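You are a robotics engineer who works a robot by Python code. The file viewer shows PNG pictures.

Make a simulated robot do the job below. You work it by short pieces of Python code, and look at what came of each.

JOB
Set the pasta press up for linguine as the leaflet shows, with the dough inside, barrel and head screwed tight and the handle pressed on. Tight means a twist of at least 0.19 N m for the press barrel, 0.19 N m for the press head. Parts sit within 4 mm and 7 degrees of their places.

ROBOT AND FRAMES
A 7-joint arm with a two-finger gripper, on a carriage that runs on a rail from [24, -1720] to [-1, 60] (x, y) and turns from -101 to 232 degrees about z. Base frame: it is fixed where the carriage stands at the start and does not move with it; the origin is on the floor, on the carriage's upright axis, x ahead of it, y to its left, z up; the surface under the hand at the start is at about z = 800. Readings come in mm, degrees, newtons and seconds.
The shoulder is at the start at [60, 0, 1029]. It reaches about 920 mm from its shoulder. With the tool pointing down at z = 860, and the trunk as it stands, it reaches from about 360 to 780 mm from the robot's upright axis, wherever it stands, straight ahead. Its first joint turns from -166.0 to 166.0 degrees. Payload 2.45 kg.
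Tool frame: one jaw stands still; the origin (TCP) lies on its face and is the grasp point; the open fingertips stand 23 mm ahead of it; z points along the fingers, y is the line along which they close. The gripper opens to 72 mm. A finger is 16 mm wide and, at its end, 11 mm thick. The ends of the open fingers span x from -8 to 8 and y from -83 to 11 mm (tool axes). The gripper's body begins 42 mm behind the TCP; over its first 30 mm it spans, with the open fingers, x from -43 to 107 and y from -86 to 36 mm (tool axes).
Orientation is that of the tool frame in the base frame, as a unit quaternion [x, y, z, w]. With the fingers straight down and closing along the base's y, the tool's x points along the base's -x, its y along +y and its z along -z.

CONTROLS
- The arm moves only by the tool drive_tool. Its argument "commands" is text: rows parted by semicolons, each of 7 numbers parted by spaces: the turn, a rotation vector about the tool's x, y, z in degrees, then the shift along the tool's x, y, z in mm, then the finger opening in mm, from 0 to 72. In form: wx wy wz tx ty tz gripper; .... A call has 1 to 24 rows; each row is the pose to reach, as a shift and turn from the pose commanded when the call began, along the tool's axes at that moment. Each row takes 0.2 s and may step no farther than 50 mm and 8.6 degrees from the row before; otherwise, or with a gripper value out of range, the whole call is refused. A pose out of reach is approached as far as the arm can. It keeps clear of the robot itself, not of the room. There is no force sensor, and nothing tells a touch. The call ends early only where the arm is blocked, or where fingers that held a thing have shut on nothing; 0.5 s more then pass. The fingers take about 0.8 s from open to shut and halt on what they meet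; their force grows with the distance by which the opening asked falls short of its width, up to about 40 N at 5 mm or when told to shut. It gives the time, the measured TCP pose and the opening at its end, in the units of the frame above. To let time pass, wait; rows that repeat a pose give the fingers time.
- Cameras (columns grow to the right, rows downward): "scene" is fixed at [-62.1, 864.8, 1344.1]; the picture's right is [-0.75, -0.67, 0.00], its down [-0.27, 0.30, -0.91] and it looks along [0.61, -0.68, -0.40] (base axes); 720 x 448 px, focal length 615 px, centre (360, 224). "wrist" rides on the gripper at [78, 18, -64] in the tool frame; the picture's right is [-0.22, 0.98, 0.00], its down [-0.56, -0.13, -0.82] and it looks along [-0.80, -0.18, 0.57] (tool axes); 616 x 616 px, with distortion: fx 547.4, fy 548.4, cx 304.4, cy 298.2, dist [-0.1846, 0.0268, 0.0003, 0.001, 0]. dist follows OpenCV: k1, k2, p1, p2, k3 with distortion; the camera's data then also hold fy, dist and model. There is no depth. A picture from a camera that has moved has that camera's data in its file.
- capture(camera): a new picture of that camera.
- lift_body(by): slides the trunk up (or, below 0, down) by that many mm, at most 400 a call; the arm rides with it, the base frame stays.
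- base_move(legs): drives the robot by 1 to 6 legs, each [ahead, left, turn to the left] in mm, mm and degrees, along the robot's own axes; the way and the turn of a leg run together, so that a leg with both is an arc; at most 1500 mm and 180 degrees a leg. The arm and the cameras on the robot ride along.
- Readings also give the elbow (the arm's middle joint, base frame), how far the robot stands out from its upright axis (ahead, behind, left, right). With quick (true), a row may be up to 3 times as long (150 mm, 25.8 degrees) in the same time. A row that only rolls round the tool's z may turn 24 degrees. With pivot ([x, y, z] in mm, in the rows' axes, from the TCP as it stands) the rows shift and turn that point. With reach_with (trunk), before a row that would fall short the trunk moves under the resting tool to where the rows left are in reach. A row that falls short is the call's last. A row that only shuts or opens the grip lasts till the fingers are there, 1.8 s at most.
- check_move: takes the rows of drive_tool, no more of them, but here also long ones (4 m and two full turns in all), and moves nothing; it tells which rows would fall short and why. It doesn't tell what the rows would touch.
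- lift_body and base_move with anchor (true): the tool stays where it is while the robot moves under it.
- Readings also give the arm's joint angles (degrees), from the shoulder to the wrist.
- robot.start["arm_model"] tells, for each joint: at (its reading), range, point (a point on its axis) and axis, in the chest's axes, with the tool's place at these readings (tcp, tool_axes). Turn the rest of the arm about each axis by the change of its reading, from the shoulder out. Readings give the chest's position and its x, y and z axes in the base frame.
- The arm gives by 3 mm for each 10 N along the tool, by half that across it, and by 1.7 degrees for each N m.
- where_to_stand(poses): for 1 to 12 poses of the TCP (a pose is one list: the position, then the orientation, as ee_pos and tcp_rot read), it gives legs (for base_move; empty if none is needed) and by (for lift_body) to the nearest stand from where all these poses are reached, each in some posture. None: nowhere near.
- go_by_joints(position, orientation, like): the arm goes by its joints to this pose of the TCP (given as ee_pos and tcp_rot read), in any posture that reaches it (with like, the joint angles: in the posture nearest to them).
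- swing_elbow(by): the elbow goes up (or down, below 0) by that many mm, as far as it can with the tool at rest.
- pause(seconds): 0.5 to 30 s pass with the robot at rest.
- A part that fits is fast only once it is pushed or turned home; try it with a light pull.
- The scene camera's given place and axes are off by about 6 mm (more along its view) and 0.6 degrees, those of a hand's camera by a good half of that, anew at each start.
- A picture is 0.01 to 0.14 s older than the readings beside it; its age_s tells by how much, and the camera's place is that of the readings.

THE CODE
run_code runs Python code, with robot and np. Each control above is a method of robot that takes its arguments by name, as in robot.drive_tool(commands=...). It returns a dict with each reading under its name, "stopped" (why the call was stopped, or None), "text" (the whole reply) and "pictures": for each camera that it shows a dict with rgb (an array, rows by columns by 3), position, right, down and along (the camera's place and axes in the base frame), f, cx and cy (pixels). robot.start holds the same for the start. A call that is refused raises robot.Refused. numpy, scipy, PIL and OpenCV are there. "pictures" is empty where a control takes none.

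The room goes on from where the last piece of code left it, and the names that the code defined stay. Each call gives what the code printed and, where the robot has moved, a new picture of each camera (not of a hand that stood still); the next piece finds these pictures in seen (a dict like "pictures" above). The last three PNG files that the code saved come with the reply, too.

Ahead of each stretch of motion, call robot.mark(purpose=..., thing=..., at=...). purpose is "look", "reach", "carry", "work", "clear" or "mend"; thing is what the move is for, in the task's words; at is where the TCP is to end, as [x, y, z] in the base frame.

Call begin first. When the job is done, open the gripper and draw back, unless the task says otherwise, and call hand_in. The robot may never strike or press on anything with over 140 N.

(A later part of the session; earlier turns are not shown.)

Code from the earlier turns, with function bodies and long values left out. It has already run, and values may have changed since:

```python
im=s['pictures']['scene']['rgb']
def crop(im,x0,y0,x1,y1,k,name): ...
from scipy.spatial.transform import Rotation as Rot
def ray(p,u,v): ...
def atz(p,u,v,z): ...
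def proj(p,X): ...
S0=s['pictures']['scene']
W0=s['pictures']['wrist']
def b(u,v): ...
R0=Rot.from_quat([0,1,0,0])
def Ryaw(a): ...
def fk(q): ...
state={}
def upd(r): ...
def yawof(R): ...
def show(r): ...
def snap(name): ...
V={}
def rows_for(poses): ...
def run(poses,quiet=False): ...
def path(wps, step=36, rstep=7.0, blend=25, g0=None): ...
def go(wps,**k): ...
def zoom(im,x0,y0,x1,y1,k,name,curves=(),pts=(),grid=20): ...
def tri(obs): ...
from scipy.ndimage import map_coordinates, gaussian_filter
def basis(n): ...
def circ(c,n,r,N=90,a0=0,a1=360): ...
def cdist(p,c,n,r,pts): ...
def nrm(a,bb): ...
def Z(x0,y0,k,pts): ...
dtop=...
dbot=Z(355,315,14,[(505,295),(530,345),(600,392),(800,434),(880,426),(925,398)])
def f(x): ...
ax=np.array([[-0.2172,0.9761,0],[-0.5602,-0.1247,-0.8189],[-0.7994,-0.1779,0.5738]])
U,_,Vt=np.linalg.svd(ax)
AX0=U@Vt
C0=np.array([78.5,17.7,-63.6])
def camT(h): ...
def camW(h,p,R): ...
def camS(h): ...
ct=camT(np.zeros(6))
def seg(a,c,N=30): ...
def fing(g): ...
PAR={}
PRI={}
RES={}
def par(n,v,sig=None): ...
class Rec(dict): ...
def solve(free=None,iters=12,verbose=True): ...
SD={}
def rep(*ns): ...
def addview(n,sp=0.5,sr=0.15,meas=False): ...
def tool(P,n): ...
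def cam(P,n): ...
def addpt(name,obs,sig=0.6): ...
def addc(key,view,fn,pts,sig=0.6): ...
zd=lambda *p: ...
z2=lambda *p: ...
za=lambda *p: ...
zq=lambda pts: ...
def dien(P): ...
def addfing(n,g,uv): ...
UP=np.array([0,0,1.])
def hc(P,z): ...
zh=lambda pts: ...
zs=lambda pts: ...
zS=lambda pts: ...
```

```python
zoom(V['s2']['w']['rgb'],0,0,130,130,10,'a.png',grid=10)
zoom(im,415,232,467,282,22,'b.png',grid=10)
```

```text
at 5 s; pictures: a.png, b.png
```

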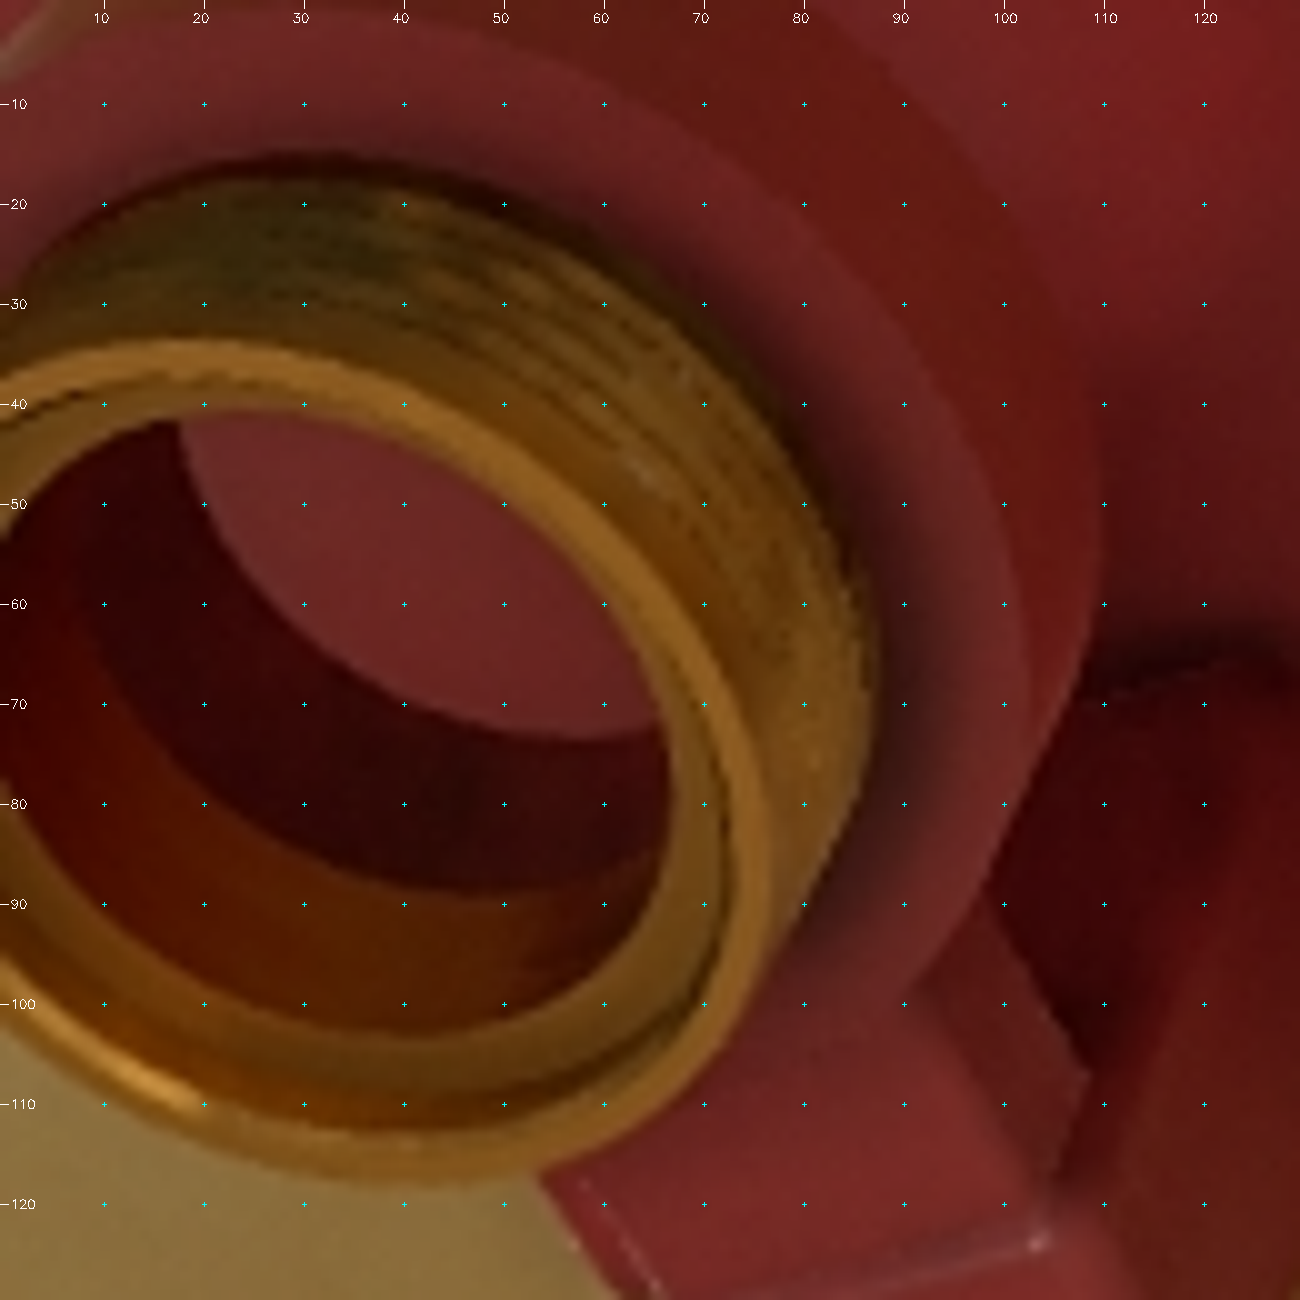

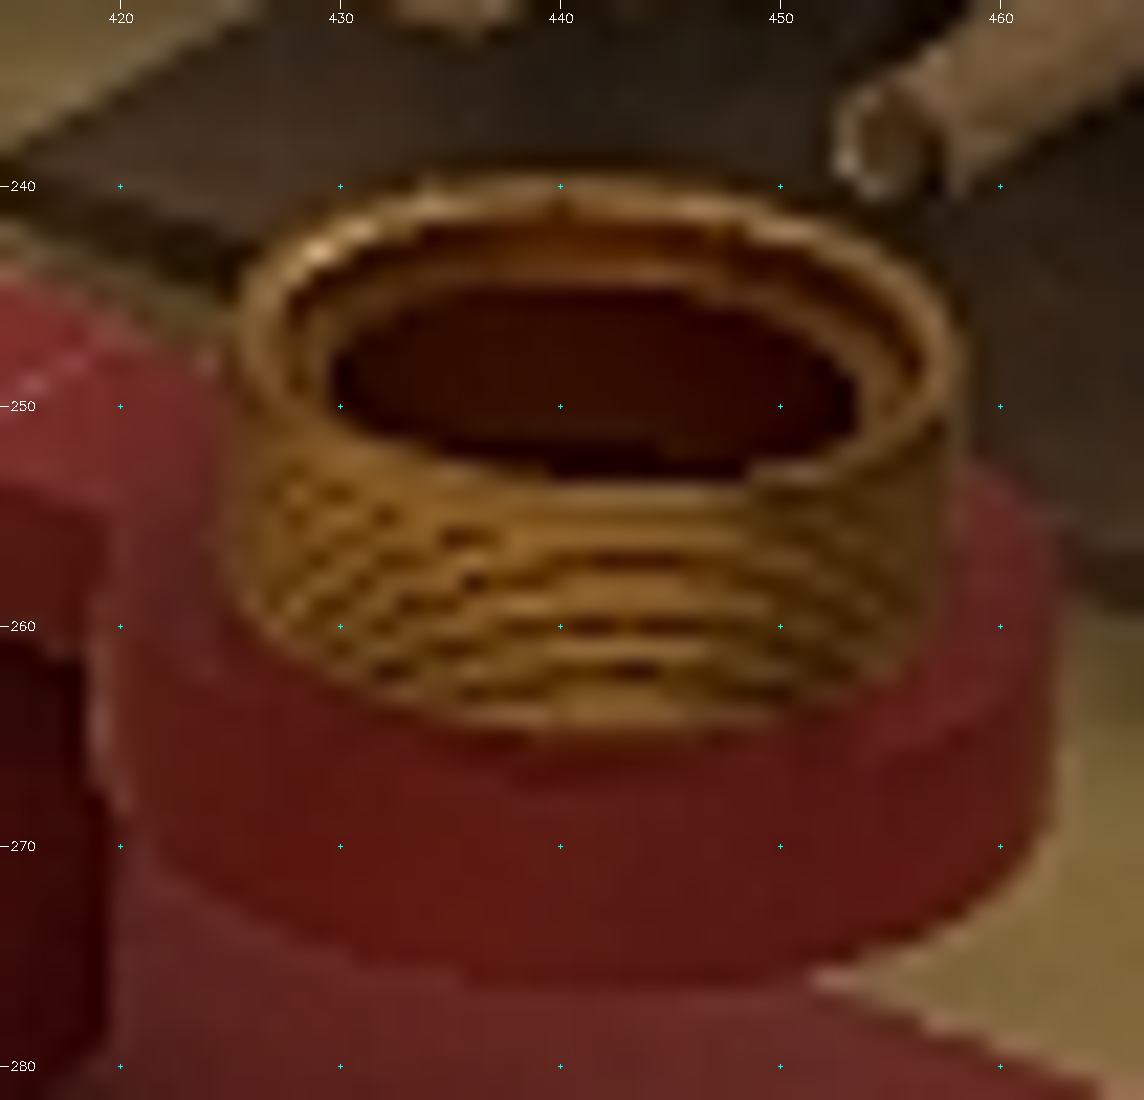

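```python
par('ring',[447,95,892]);par('rg',[27.5,24.5,5,20,20,37,20],[3,3,3,3,5,5,5]) # Ro,Ri,seat depth,bore r,thread h,red R,red h
def rc(P,dz): return P['ring']+[0,0,dz]
RC=dict(ro=lambda P:(rc(P,0),UP,P['rg'][0]),ri=lambda P:(rc(P,0),UP,P['rg'][1]),so=lambda P:(rc(P,-P['rg'][2]),UP,P['rg'][1]),si=lambda P:(rc(P,-P['rg'][2]),UP,P['rg'][3]),
  b1=lambda P:(rc(P,-P['rg'][4]),UP,P['rg'][3]),b2=lambda P:(rc(P,-P['rg'][4]-P['rg'][6]),UP,P['rg'][3]),rt=lambda P:(rc(P,-P['rg'][4]),UP,P['rg'][5]),rb=lambda P:(rc(P,-P['rg'][4]-P['rg'][6]),UP,P['rg'][5]))
z10=lambda p:Z(0,0,10,p);z22=lambda p:Z(415,232,22,p)
addc('ro','s2',RC['ro'],z10([(10,372),(100,345),(200,338),(320,358),(450,408),(580,495),(690,620),(755,750),(772,870),(745,1010),(670,1105),(560,1165),(430,1187),(300,1175),(150,1122),(30,1040)]))
addc('ri','s2',RC['ri'],z10([(10,413),(100,384),(190,375),(300,393),(720,760),(735,870),(710,990),(640,1068),(540,1117),(420,1132),(300,1121)]))
addc('so','s2',RC['so'],z10([(690,975),(620,1046),(520,1088),(420,1095),(320,1082)]),0.9)
addc('si','s2',RC['si'],z10([(10,525),(80,455),(180,418),(270,409),(672,790),(655,890),(590,975),(500,1025),(400,1038),(290,1022),(170,968),(70,885),(10,800)]))
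addc('b1','s2',RC['b1'],z10([(120,700),(220,805),(340,870),(470,895),(600,880)]),0.9)
addc('b2','s2',RC['b2'],z10([(185,450),(230,565),(330,665),(450,722),(570,739),(650,726)]))
addc('rt','s2',RC['rt'],z10([(400,20),(560,72),(720,165),(860,295),(960,440),(1020,600),(1030,720),(1000,870),(930,975)]),0.9)
addc('rb','s2',RC['rb'],z10([(860,20),(980,160),(1070,320),(1103,500),(1095,630)]),0.9)
addc('ro','S',RC['ro'],z22([(232,325),(285,240),(410,185),(570,172),(750,192),(890,252),(963,350),(905,450),(780,497),(630,506)]))
addc('rb','S',RC['rb'],z22([(130,825),(230,915),(400,975),(600,993),(800,975),(960,922),(1045,835)]))
addpt('screwF1',dict(S=zS([(1034,609)])[0],d1=(-6,176.5)),1.5)
par('p_screwF2',[410,40,808]);addpt('screwF2',dict(S=zS([(1291,425)])[0]))
def f(P):
    a,c,d=P['p_screwF1'],P['p_screwF2'],P['p_screwB'];u=(d-a)[:2];u=u/np.linalg.norm(u);n=np.array([-u[1],u[0]])
    return np.array([a[2]-c[2],a[2]-d[2],(a-c)[:2]@u,((a+c)/2-P['ring'])[:2]@n])/0.3
RES['standsym']=f
solve();rep('he','sc','table','die','dien','dier','ring','rg','p_screwF1','p_screwF2','p_screwB','v_d1')
p,R=tool(PAR,'d1');print(R.inv().apply(PAR['die']-p),R.inv().apply(dien(PAR)))
```

```text
it 9 {'p_l5@S': 1.6, 'headside@d1': 1.1, 'headbot@d1': 1.5, 'bossb@d1': 1.6, 'ri@s2': 1.4}
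he [-0.3   0.24  0.43  0.07 -0.16  0.11] +- [0.65 0.59 0.73 0.15 0.15 0.18]
sc [-1.68 -1.04 -0.24  0.49 -0.17  0.  ] +- [2.99 3.46 2.91 0.17 0.16 0.2 ]
table [798.66] +- [1.02]
die [405.02 236.37 818.15] +- [0.77 0.62 0.96]
dien [ -0.68 -18.3 ] +- [0.57 0.54]
dier [23.78 13.01  0.99] +- [0.27 0.53 0.24]
ring [444.79  95.27 893.55] +- [0.88 0.98 0.99]
rg [27.02 24.55  4.5  20.05 17.72 36.54 17.54] +- [0.17 0.16 0.23 0.14 0.37 0.25 0.37]
p_screwF1 [413.25 148.2  808.63] +- [1.01 0.98 1.26]
p_screwF2 [413.32  42.46 808.59] +- [1.19 1.33 1.28]
p_screwB [522.27 148.25 808.69] +- [1.3  1.   1.25]
v_d1 [-0.78 -0.07  0.15 -0.04  0.03  0.09] +- [0.41 0.43 0.45 0.12 0.12 0.11]
[ -8.18 -28.23  89.82] [ 0.01 -0.02 -1.  ]
at 5 s; pictures: none, as the robot has not moved
```

```python
dc=state['cp']+state['cR'].apply([-7.9,-28.23,89.7]);print(dc)
Rd=Rot.from_euler('x',18.2,degrees=True)*R0
def tcp_for(c,R,off): return np.array(c,float)-R.apply(off)
pa=tcp_for(dc,Rd,[0,-27.5,50]);pb=tcp_for(dc,Rd,[0,-27,16]);pc=tcp_for(dc,Rd,[0,-24.0,16])
robot.mark(purpose='reach',thing='linguine die',at=list(pc))
ps=path([(pa,Rd,56),(pb,Rd,55)],step=18,blend=10)+[((pb+pc)/2,Rd,51),(pc,Rd,48),(pc,Rd,42)]
run(ps)
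v=snap('d2')
zoom(v['w']['rgb'],20,50,380,330,4,'a.png')
```

```text
[405.9  236.23 817.97]
t 7.7 pos [405.5, 254.7, 840.5] yaw 0.00 grip 46.0 stopped None q [-1.2, 41.0, 26.1, 132.0, -2.6, 4.1, 21.1]
   err vs cmd [-0.4   0.67 -0.16] [-0.37  0.    0.  ] chest [-1.2, 56.9, 1028.2]
at 8 s; pictures: scene, wrist, a.png
```

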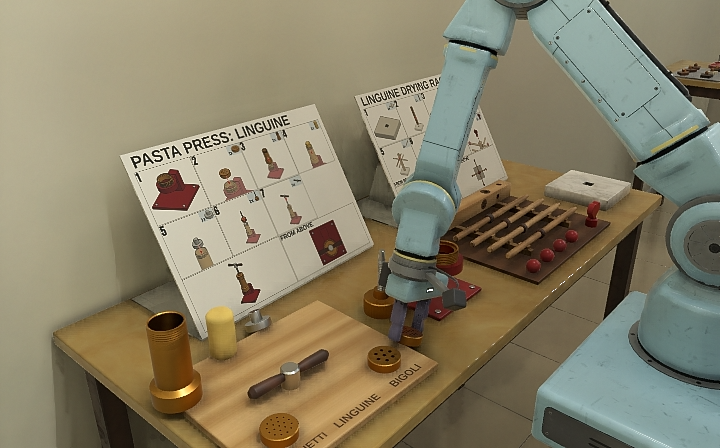

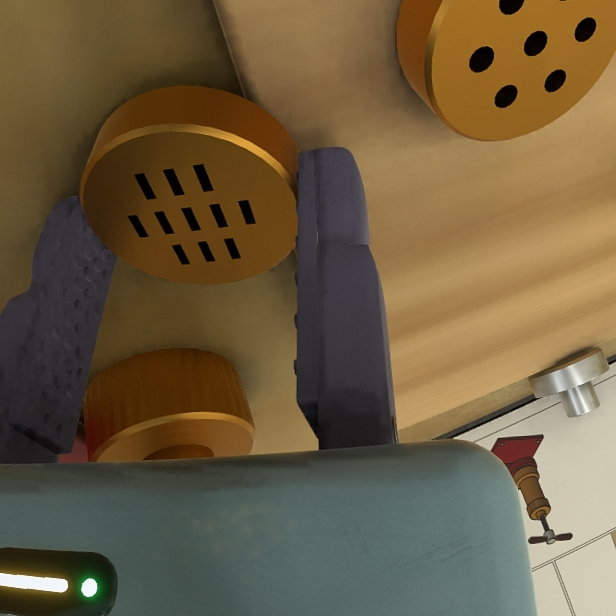

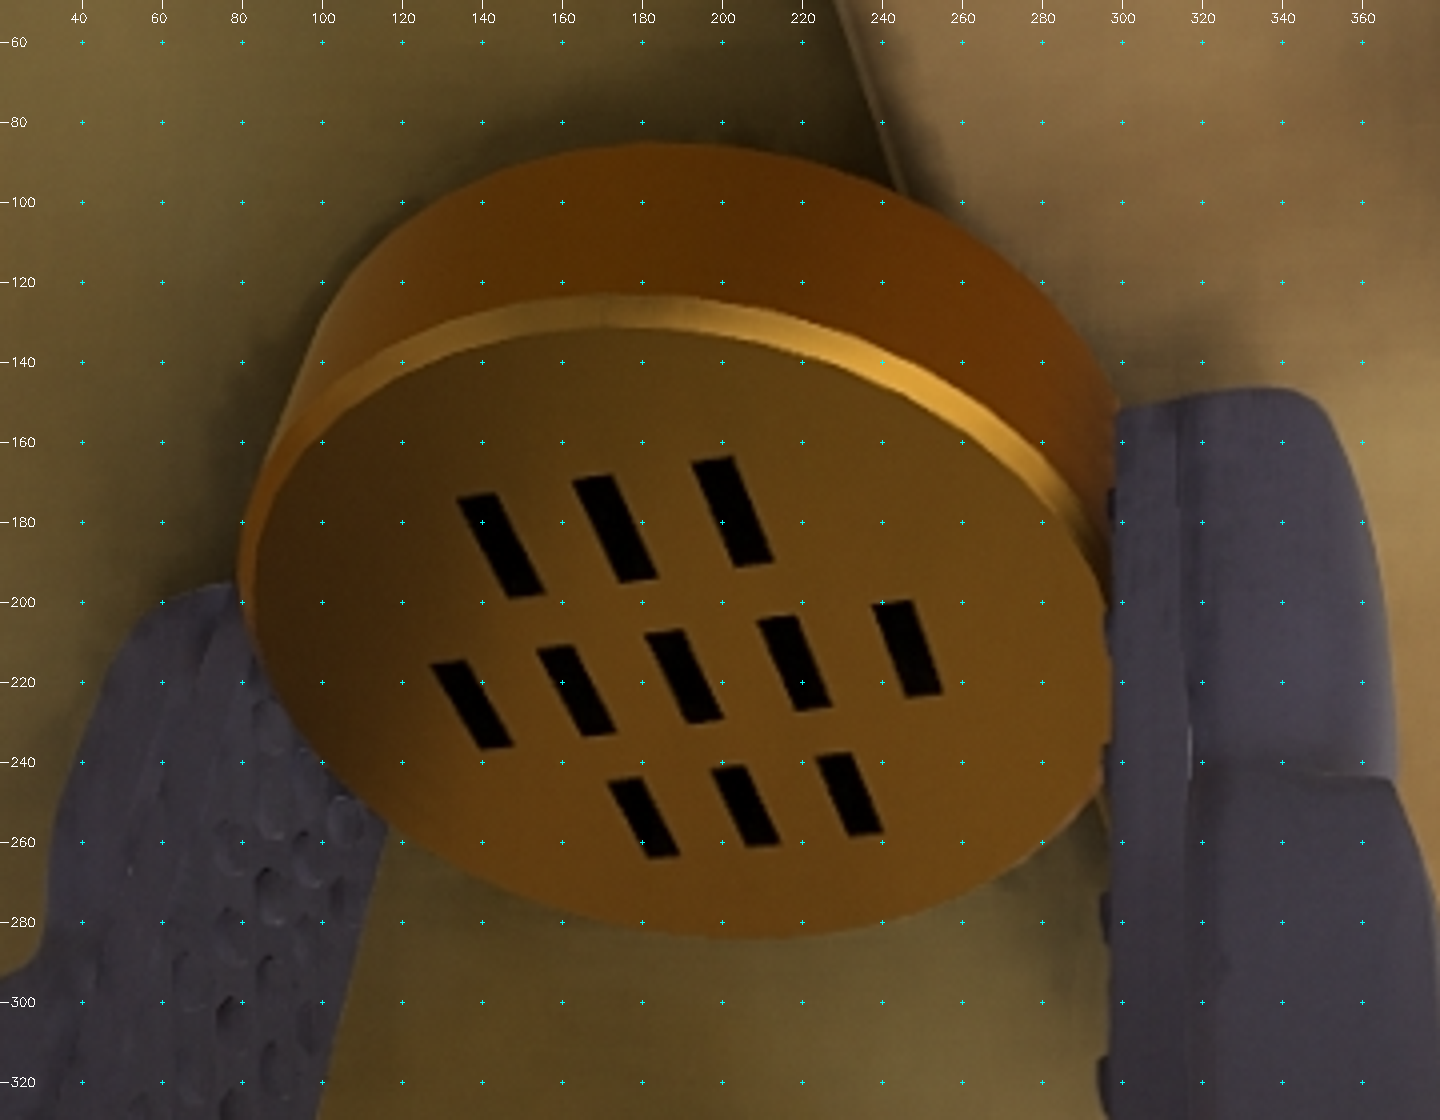

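```python
def edges(img,p,c,n,r,a0,a1,N=24,k=3,sgn=0,sm=0.8):
    q=proj(p,circ(c,n,r,N,a0,a1));q2=proj(p,circ(c,n,r,N,a0+0.1,a1+0.1));t=q2-q;t/=np.linalg.norm(t,axis=1)[:,None];nn=np.c_[t[:,1],-t[:,0]]
    cc=proj(p,c)[0];nn*=np.sign(((q-cc)*nn).sum(1))[:,None]
    return edges_at(img,q,nn,k,sgn,sm)
def edges_at(img,q,nn,k=3,sgn=0,sm=0.8):
    I=gaussian_filter(img.astype(float),(sm,sm,0));out=[];ss=np.arange(-k-.5,k+.51,0.125)
    for a,n_ in zip(q,nn):
        if not(3<a[0]<img.shape[1]-4 and 3<a[1]<img.shape[0]-4): continue
        t_=np.array([-n_[1],n_[0]]);pr=0
        for e in(-2,-1,0,1,2):
            X=a+e*t_+np.outer(ss,n_);pr=pr+np.stack([map_coordinates(I[...,ch],[X[:,1],X[:,0]],order=1,mode='nearest') for ch in range(3)],1)/5
        d=pr[8:]-pr[:-8];m=np.linalg.norm(d,axis=1)
        if sgn: m=m*(np.sign(d.sum(1))==sgn)
        i=np.argmax(m)
        if 0<i<len(m)-1 and m[i]>2.5: out.append(a+n_*ss[i+4])
    return np.array(out).reshape(-1,2)
addview('d2',0.7,0.25)
par('dieT',[0,-23.5,16]);par('dieTn',[0,0],3)
def dTn(P): return -nrm(*P['dieTn'])
zz=lambda p:Z(20,50,4,p)
addc('dieTtop','T',lambda P:(P['dieT'],dTn(P),P['dier'][0]-P['dier'][2]),zz([(253,590),(280,488),(360,400),(480,345),(620,327),(760,342),(900,392),(1020,475),(1090,570),(1070,825),(950,905),(760,940),(600,922),(450,864),(330,765),(270,675)]))
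addc('dieTside','T',lambda P:(P['dieT']-dTn(P)*P['dier'][2],dTn(P),P['dier'][0]),zz([(237,570),(290,428),(400,340),(520,303),(630,294),(760,310),(900,359),(1020,443),(1080,515)]))
addc('dieTbot','T',lambda P:(P['dieT']-dTn(P)*(P['dier'][1]-P['dier'][2]),dTn(P),P['dier'][0]),zz([(335,295),(420,207),(540,157),(670,143),(800,158),(930,207),(1040,295),(1100,375)]))
RES['dieTc']=lambda P:(proj(cam(P,'T'),P['dieT'])[0]-zz((684,678)))/0.5
def f(P):
    p,R=tool(P,'d2');return (p+R.apply(P['dieT'])-P['die'])/[0.3,0.8,0.6]
RES['die_same']=f
solve();rep('he','table','dieT','dieTn','dier','ring','rg')
ring=PAR['ring'].copy()
off=PAR['dieT']-dTn(PAR)*PAR['dier'][1];print(off)
pe=tcp_for(ring+[0,0,-4.5],R0,off)
robot.mark(purpose='carry',thing='linguine die',at=list(pe))
p0=state['cp']
go([(p0+[0,-10,40],Rot.from_euler('x',15,degrees=True)*R0,42),([418,195,958],Rot.from_euler('x',3,degrees=True)*R0,42),(pe+[0,0,34],R0,42)],step=32,blend=40)
v=snap('d3')
zoom(v['w']['rgb'],20,0,380,300,4,'a.png')
```

```text
it 11 {'p_l5@S': 1.7, 'headside@d1': 1.1, 'headbot@d1': 1.5, 'bossb@d1': 1.6, 'ri@s2': 1.4, 'dieTbot@T': 1.0}
he [-0.57  0.13  0.57  0.06 -0.1   0.11] +- [0.62 0.58 0.69 0.15 0.15 0.18]
table [798.24] +- [0.95]
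dieT [  1.94 -23.67  15.15] +- [0.63 0.47 0.66]
dieTn [-0.96  0.58] +- [0.25 0.28]
dier [23.65 14.22  0.97] +- [0.14 0.16 0.04]
ring [444.67  95.39 893.47] +- [0.86 0.93 0.96]
rg [26.98 24.51  4.51 20.02 17.72 36.49 17.54] +- [0.16 0.15 0.23 0.13 0.37 0.24 0.37]
[  1.7  -23.53  29.37]
t 9.8 pos [446.3, 118.7, 953.8] yaw -0.11 grip 46.0 stopped None q [1.8, 22.6, 12.8, 126.0, -18.4, 37.5, 7.9]
   err vs cmd [-0.07 -0.21  1.46] [ 0.23  0.   -0.11] chest [-1.1, 57.0, 1028.2]
at 10 s; pictures: scene, wrist, a.png
```

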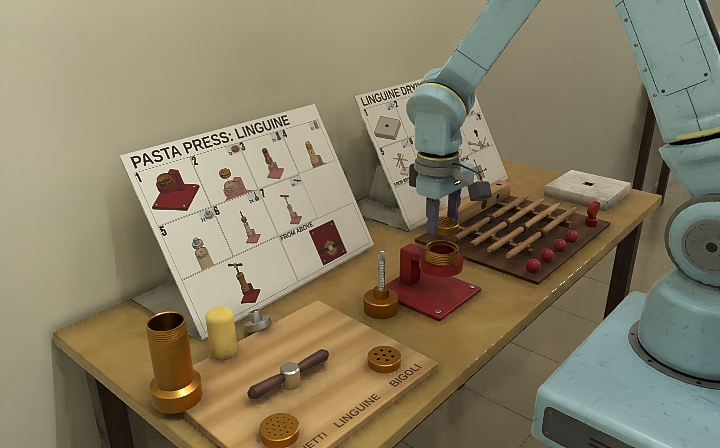

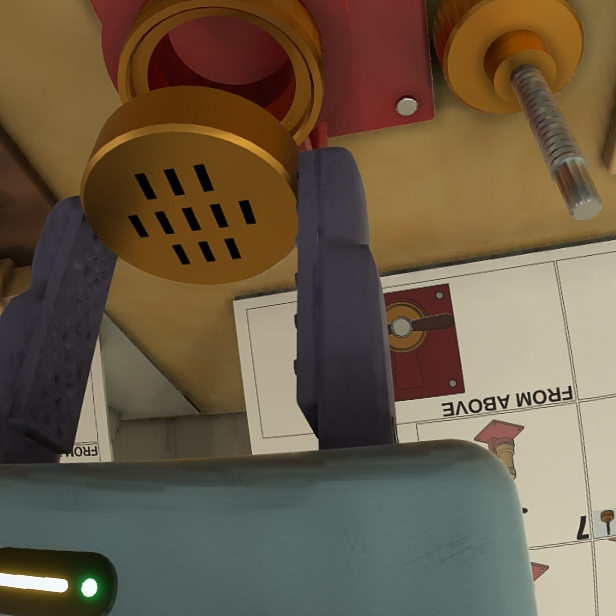

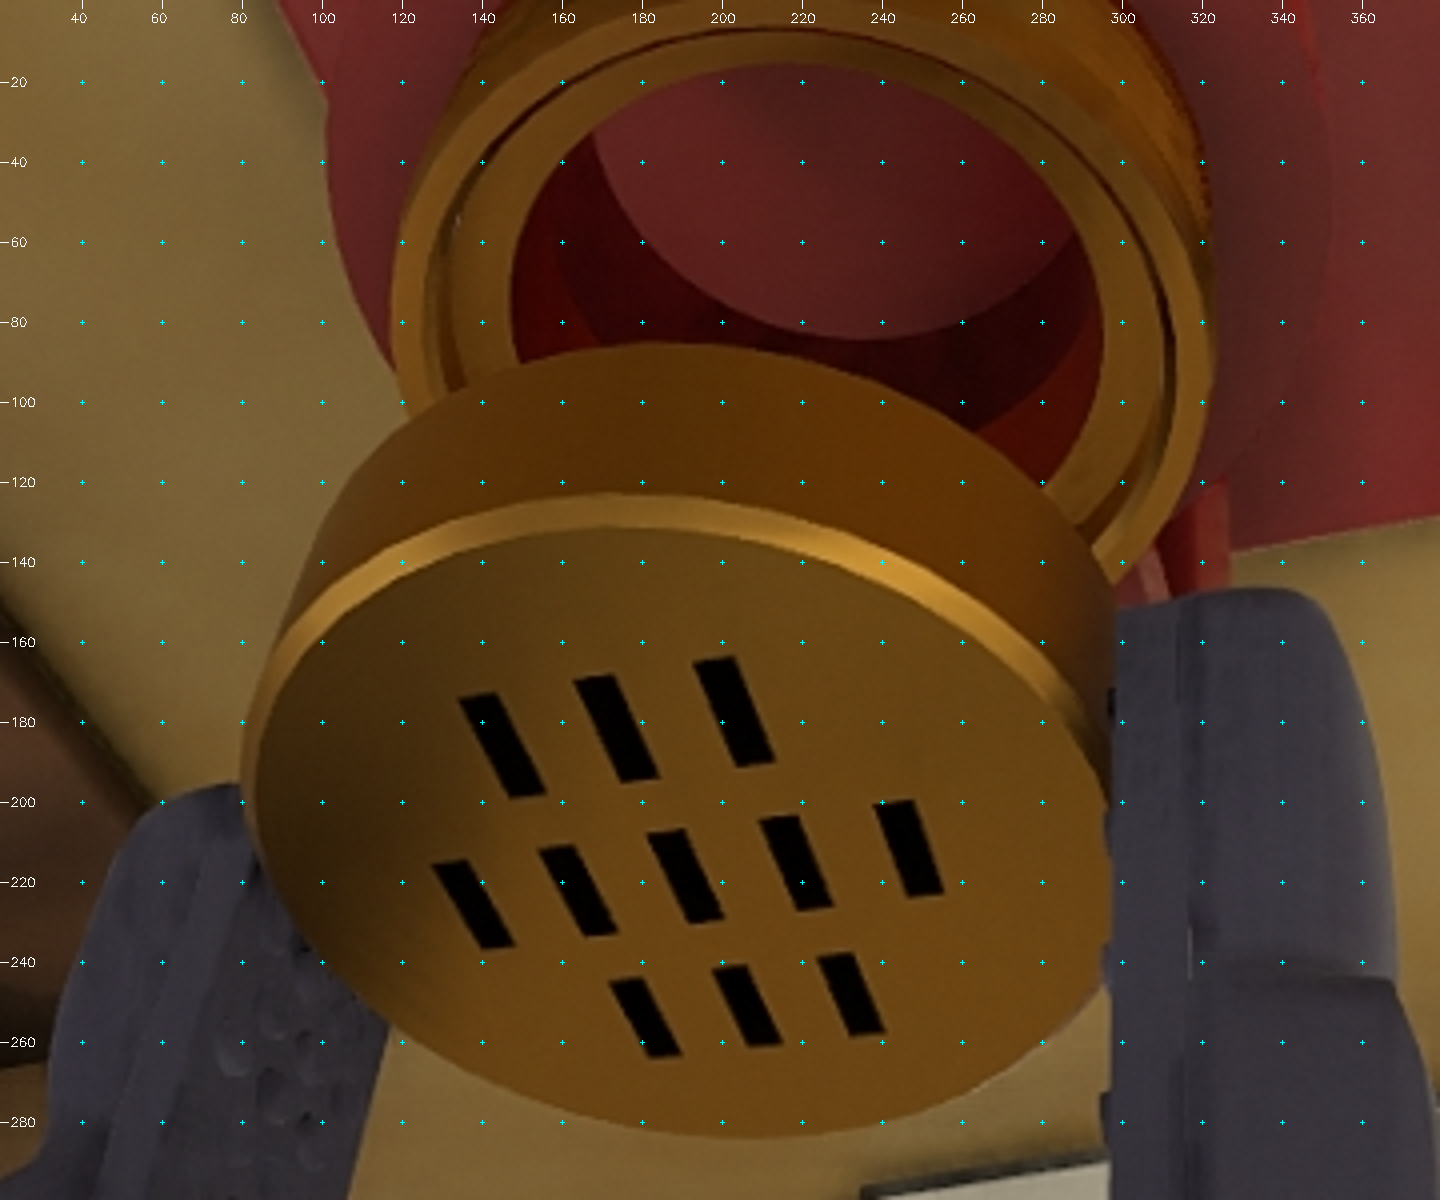

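```python
addview('d3')
zz=lambda p:Z(20,0,4,p)
addc('ro','d3',RC['ro'],zz([(402,400),(390,310),(405,210),(460,120),(550,50),(640,13),(900,16),(1010,66),(1110,145),(1185,248),(1213,360),(1195,480),(1150,555)]))
addc('ri','d3',RC['ri'],zz([(437,378),(423,290),(445,198),(500,128),(600,60),(680,34),(770,26),(880,40),(990,85),(1090,165),(1155,260),(1177,370),(1160,462),(1115,535)]))
addc('si','d3',RC['si'],zz([(517,350),(511,280),(535,195),(600,122),(690,76),(790,62),(890,80),(990,138),(1070,230),(1103,340),(1090,425),(1055,475)]))
addc('b2','d3',RC['b2'],zz([(600,165),(650,245),(740,312),(870,340),(980,315),(1060,255)]))
addpt('screwB',dict(d3=(406.5,106)));addpt('spindle',dict(d3=(587,209.5)));addpt('fromabove',dict(d3=(401.5,327)));addpt('leafR',dict(d3=(233.5,301)),1.0)
solve()
img=V['d3']['w']['rgb'];c3=cam(PAR,'d3')
rep('he','table','dieT','dieTn','dier','ring','rg','v_d3','head','headg')
p,R=tool(PAR,'d3');print(R.inv().apply(PAR['ring']-p),PAR['dieT']-dTn(PAR)*PAR['dier'][1])
zoom(img,90,0,360,170,5.5,'a.png',curves=[proj(c3,circ(*RC[k](PAR))) for k in('ro','ri','so','si','b2','rt')])
zoom(img,380,0,616,240,5,'b.png',curves=[proj(c3,circ(hc(PAR,PAR['headg'][1]),UP,PAR['headg'][0]-1.5))],pts=[(406.5,106),(587,209.5)])
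zoom(img,220,270,480,420,5,'c.png',pts=[(401.5,327),(233.5,301)])
```

```text
it 6 {'p_l5@S': 1.6, 'headside@d1': 1.1, 'headbot@d1': 1.5, 'bossb@d1': 1.5, 'ri@s2': 1.7, 'so@s2': 1.0, 'dieTc': 70.6, 'ro@d3': 1.8, 'ri@d3': 1.6, 'si@d3': 1.2}
he [-0.88  0.05  0.78  0.09 -0.03  0.11] +- [0.58 0.52 0.65 0.12 0.13 0.16]
table [798.44] +- [0.85]
dieT [  1.96 -23.68  15.23] +- [0.61 0.46 0.64]
dieTn [-0.87  0.53] +- [0.24 0.26]
dier [23.57 14.17  0.95] +- [0.12 0.15 0.04]
ring [444.53  96.08 893.59] +- [0.71 0.63 0.78]
rg [26.8  24.66  4.74 19.89 17.75 36.41 17.44] +- [0.11 0.11 0.15 0.09 0.35 0.2  0.35]
v_d3 [-0.01 -0.51  0.22 -0.07 -0.01 -0.08] +- [0.38 0.41 0.36 0.11 0.1  0.11]
head [493.96 192.63] +- [0.78 0.57]
headg [ 28.58  25.68  12.27  14.35 109.03] +- [0.11 0.31 0.09 0.2  0.58]
[  1.78 -22.26  59.41] [  1.74 -23.54  29.39]
at 10 s; pictures: a.png, b.png, c.png
```

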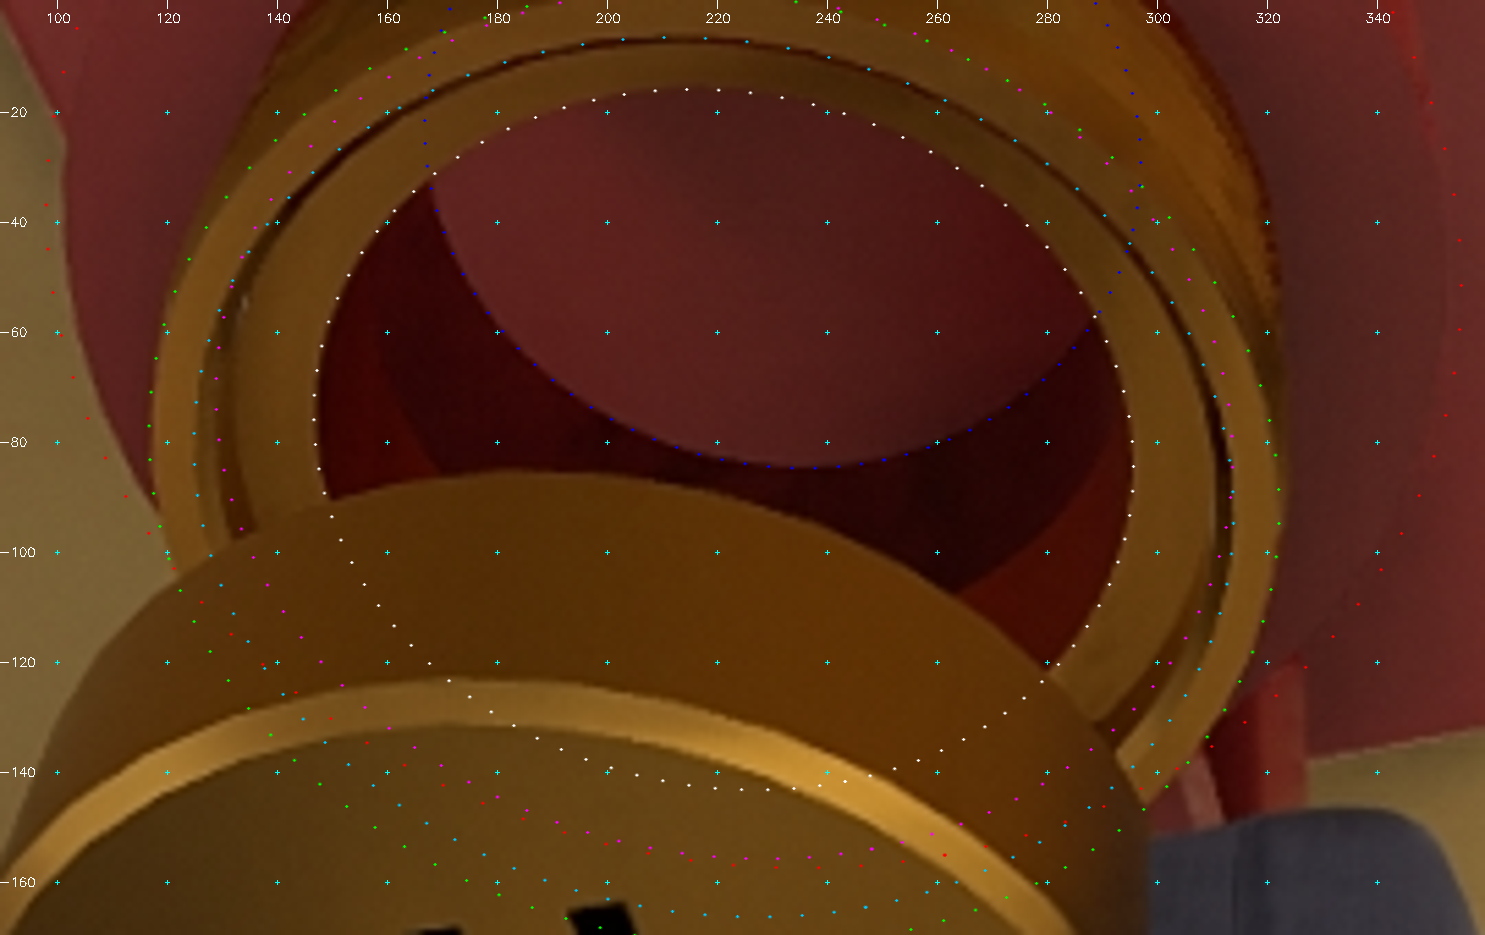

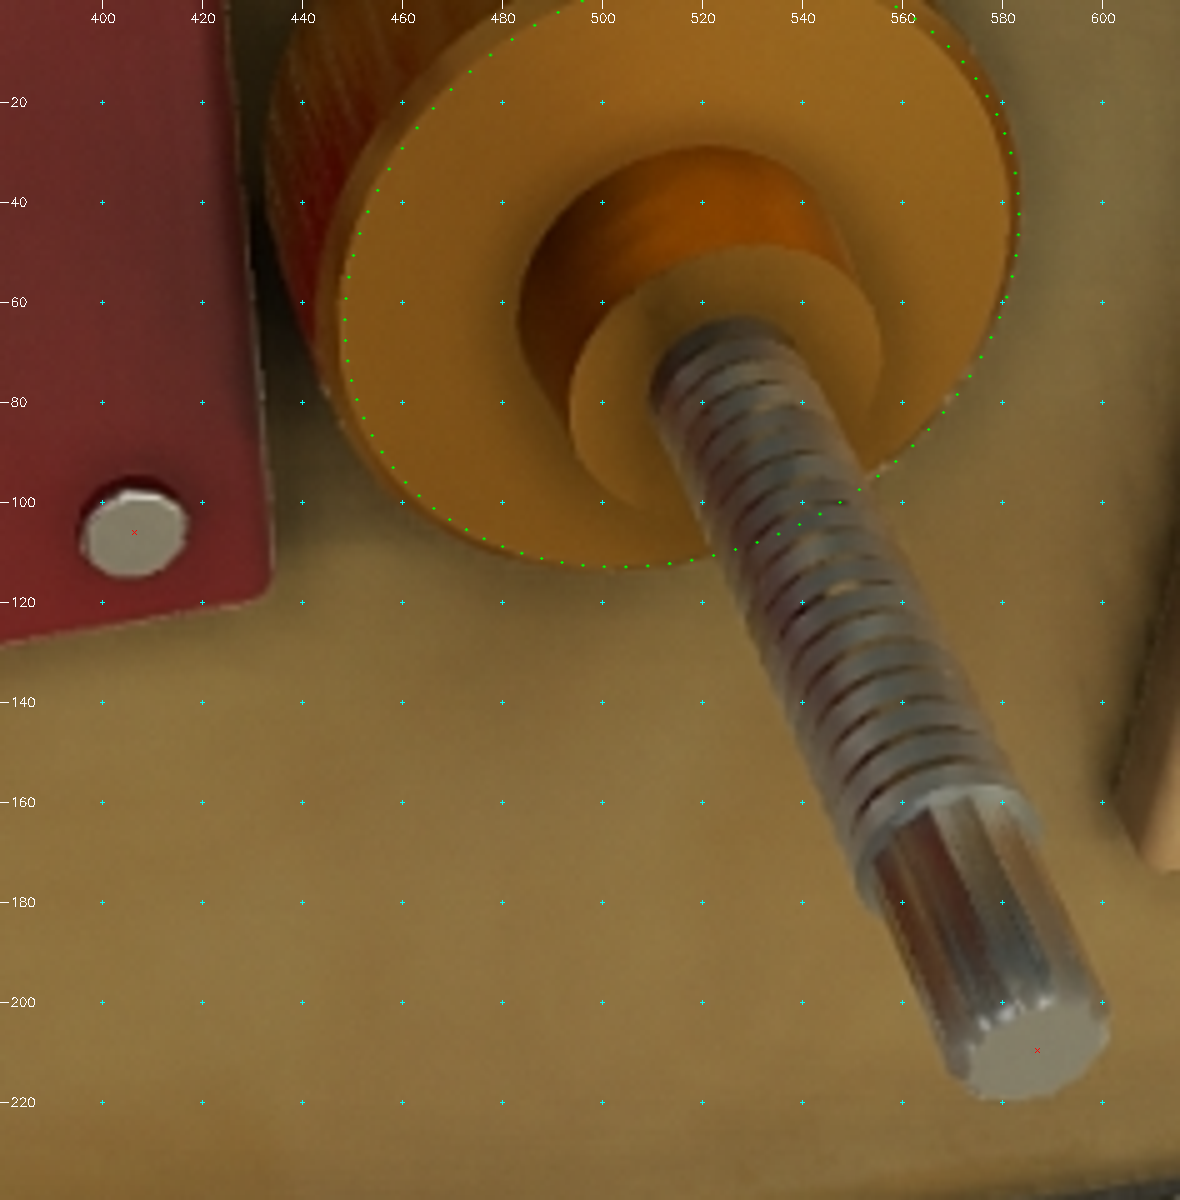

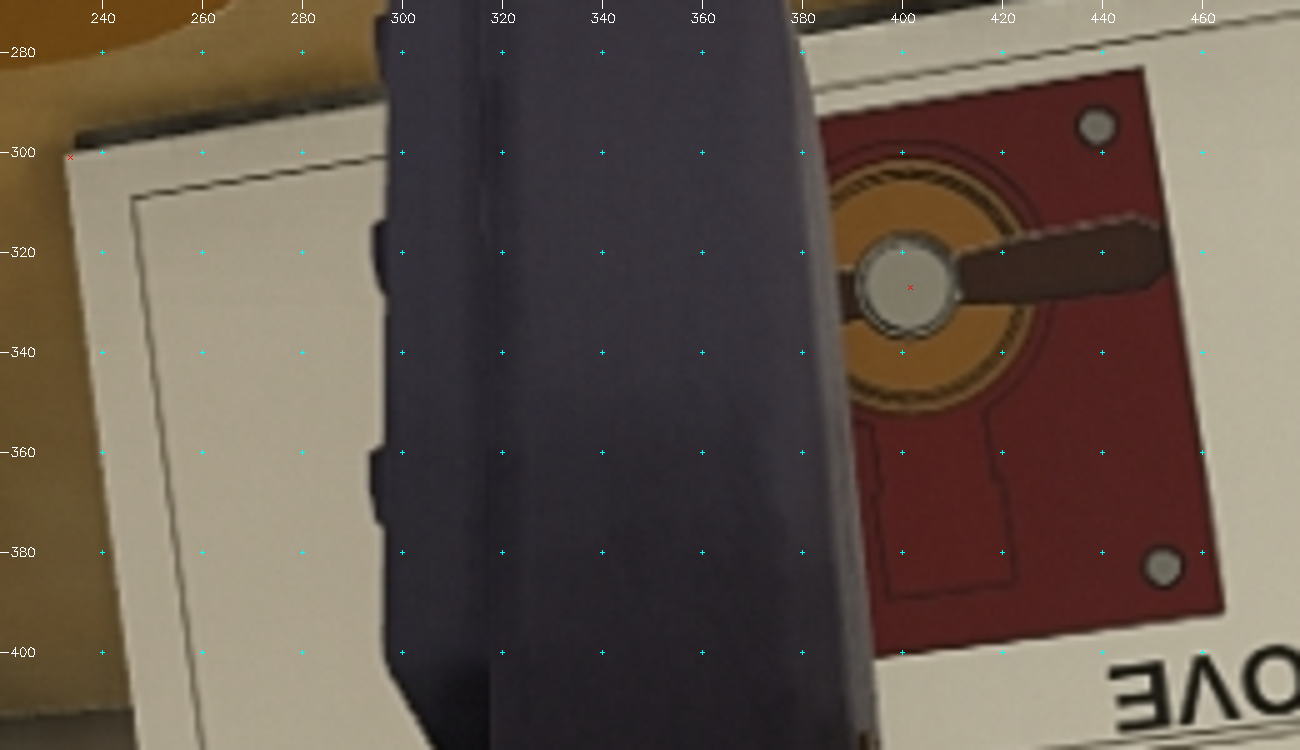

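```python
uvc=Z(20,50,4,(684,678));RES['dieTc']=lambda P:(proj(cam(P,'T'),P['dieT'])[0]-uvc)/0.5
del RES['ri@d3'],RES['ri@s2'],RES['so@s2']
solve();p,R=tool(PAR,'d3');d=R.inv().apply(PAR['ring']-p)-(PAR['dieT']-dTn(PAR)*PAR['dier'][1]+[0,0.1,0]);print(d);rep('ring','rg')
pe=state['cp']+R0.apply(d+[0,0,4.3])
robot.mark(purpose='carry',thing='linguine die',at=list(pe))
run([(pe+[0,0,h],R0,42) for h in (25,13,6.5,2.5,0)])
v=snap('d4')
zoom(v['w']['rgb'],20,0,380,300,4,'a.png');zoom(v['s']['rgb'],400,200,480,290,10,'b.png')
```

```text
it 4 {'p_l5@S': 1.6, 'headside@d1': 1.1, 'headbot@d1': 1.5, 'bossb@d1': 1.5, 'dieTbot@T': 1.0, 'ro@d3': 1.3, 'si@d3': 1.2}
[-0.2   1.1  29.99]
ring [444.68  96.06 893.71] +- [0.71 0.63 0.79]
rg [26.9  24.5   5.14 19.94 18.23 36.33 17.47] +- [0.12 3.   0.17 0.09 0.36 0.2  0.35]
t 11.0 pos [447.5, 120.0, 918.5] yaw -0.11 grip 46.0 stopped None q [-0.7, 27.0, 10.5, 127.4, -19.0, 30.7, 12.4]
   err vs cmd [ 0.93 -0.01  0.45] [-0.11  0.   -0.11] chest [-1.0, 56.8, 1028.2]
at 11 s; pictures: scene, wrist, a.png, b.png
```

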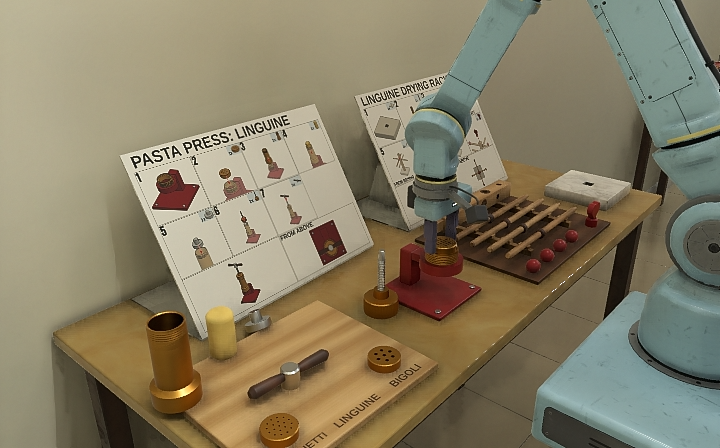

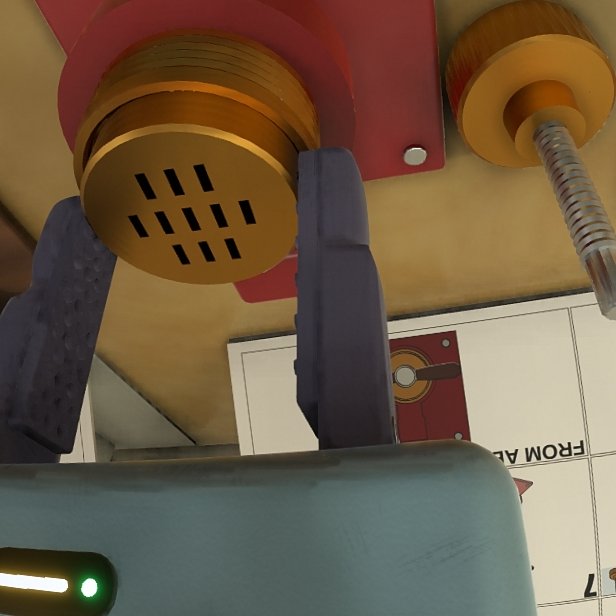

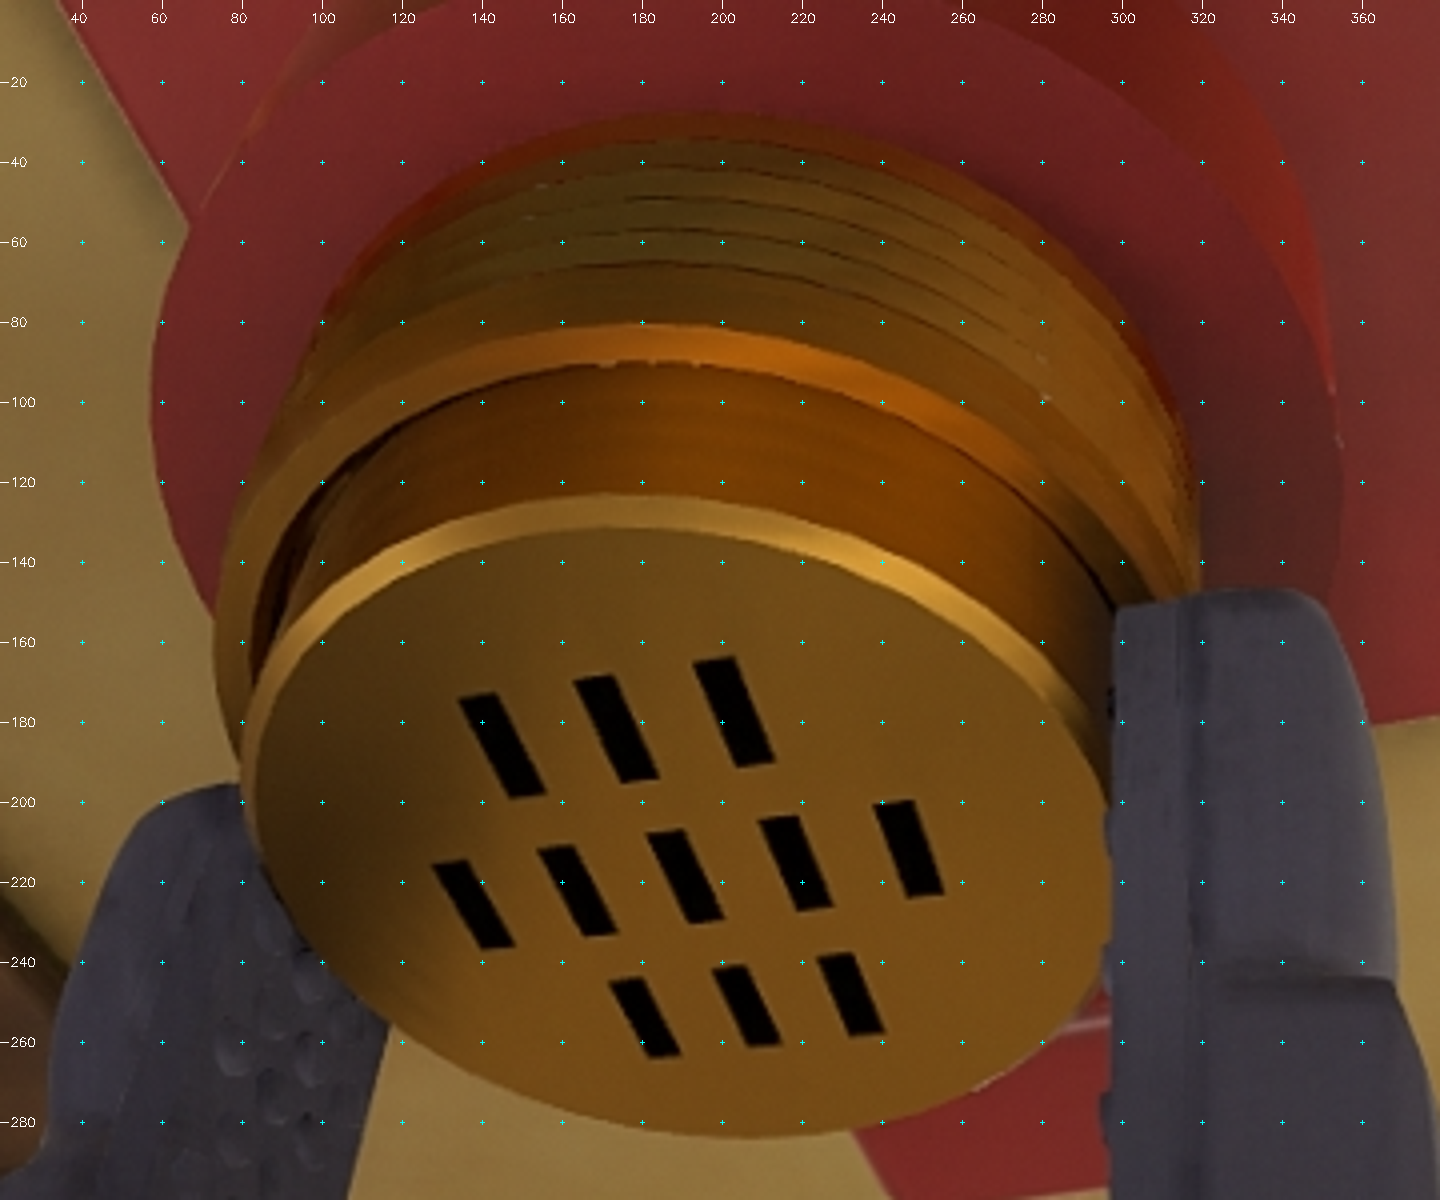

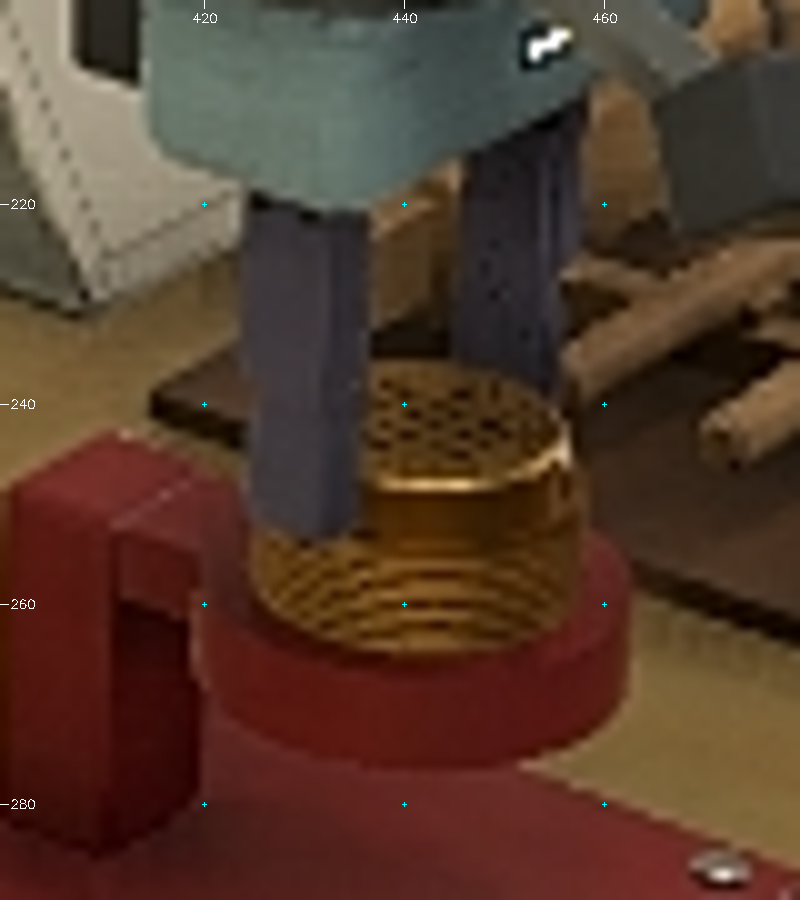

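```python
addview('d4')
addc('ro','d4',RC['ro'],zz([(214,660),(235,545),(310,443),(420,368),(540,332),(650,323),(780,340),(900,380),(1020,450),(1120,545),(228,745)]))
addc('ri','d4',RC['ri'],zz([(250,640),(275,550),(350,460),(450,396),(560,366),(680,360),(800,380),(920,425),(1030,500),(1100,580)]))
addc('rt','d4',RC['rt'],zz([(200,590),(152,450),(165,290),(250,130),(350,42),(1100,80),(1230,195),(1310,330),(1343,480)]),1.0)
addc('tb','d4',lambda P:(rc(P,-P['rg'][4]),UP,P['rg'][0]),zz([(350,268),(450,175),(570,125),(690,112),(820,128),(950,180),(1070,268),(1150,370)]),1.0)
addpt('screwB',dict(d4=(414.8,156.5)));addpt('fromabove',dict(d4=(405.2,375.7)))
solve();rep('he','ring','rg','v_d4','table')
p,R=tool(PAR,'d4');print(R.inv().apply(PAR['ring']-p)-(PAR['dieT']-dTn(PAR)*PAR['dier'][1]))
c4=cam(PAR,'d4')
for uv in zz([(690,138),(680,165),(672,196),(665,228),(660,261)]):
    o,d=ray(c4,*uv);t=np.linspace(80,200,4000);X=o+t[:,None]*d;rr=np.linalg.norm(X[:,:2]-PAR['ring'][:2],axis=1);i=np.argmax(rr<27.4);print(X[i])
zoom(im,140,300,245,420,10,'a.png',grid=10)
```

```text
it 5 {'p_l5@S': 1.6, 'headside@d1': 1.1, 'headbot@d1': 1.5, 'bossb@d1': 1.5, 'rt@s2': 1.1, 'rb@s2': 1.2, 'dieTbot@T': 1.0, 'ro@d3': 1.3, 'si@d3': 1.2, 'p_screwB@d3': 1.1, 'tb@d4': 1.9}
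he [-0.88 -0.1   0.72  0.05 -0.01  0.07] +- [0.58 0.5  0.63 0.11 0.12 0.15]
ring [444.81  95.95 893.47] +- [0.67 0.56 0.73]
rg [26.91 24.9   5.23 19.98 19.43 36.19 16.46] +- [0.11 0.11 0.16 0.08 0.19 0.15 0.25]
v_d4 [ 0.04 -0.01  0.14 -0.09 -0.01 -0.06] +- [0.31 0.33 0.33 0.12 0.1  0.11]
table [798.41] +- [0.82]
[ 0.26 -0.48 -4.4 ]
[418.35 103.04 876.94]
[418.33 102.95 879.71]
[418.35 103.01 882.78]
[418.37 103.13 885.82]
[418.44 103.34 888.81]
at 11 s; pictures: a.png
```

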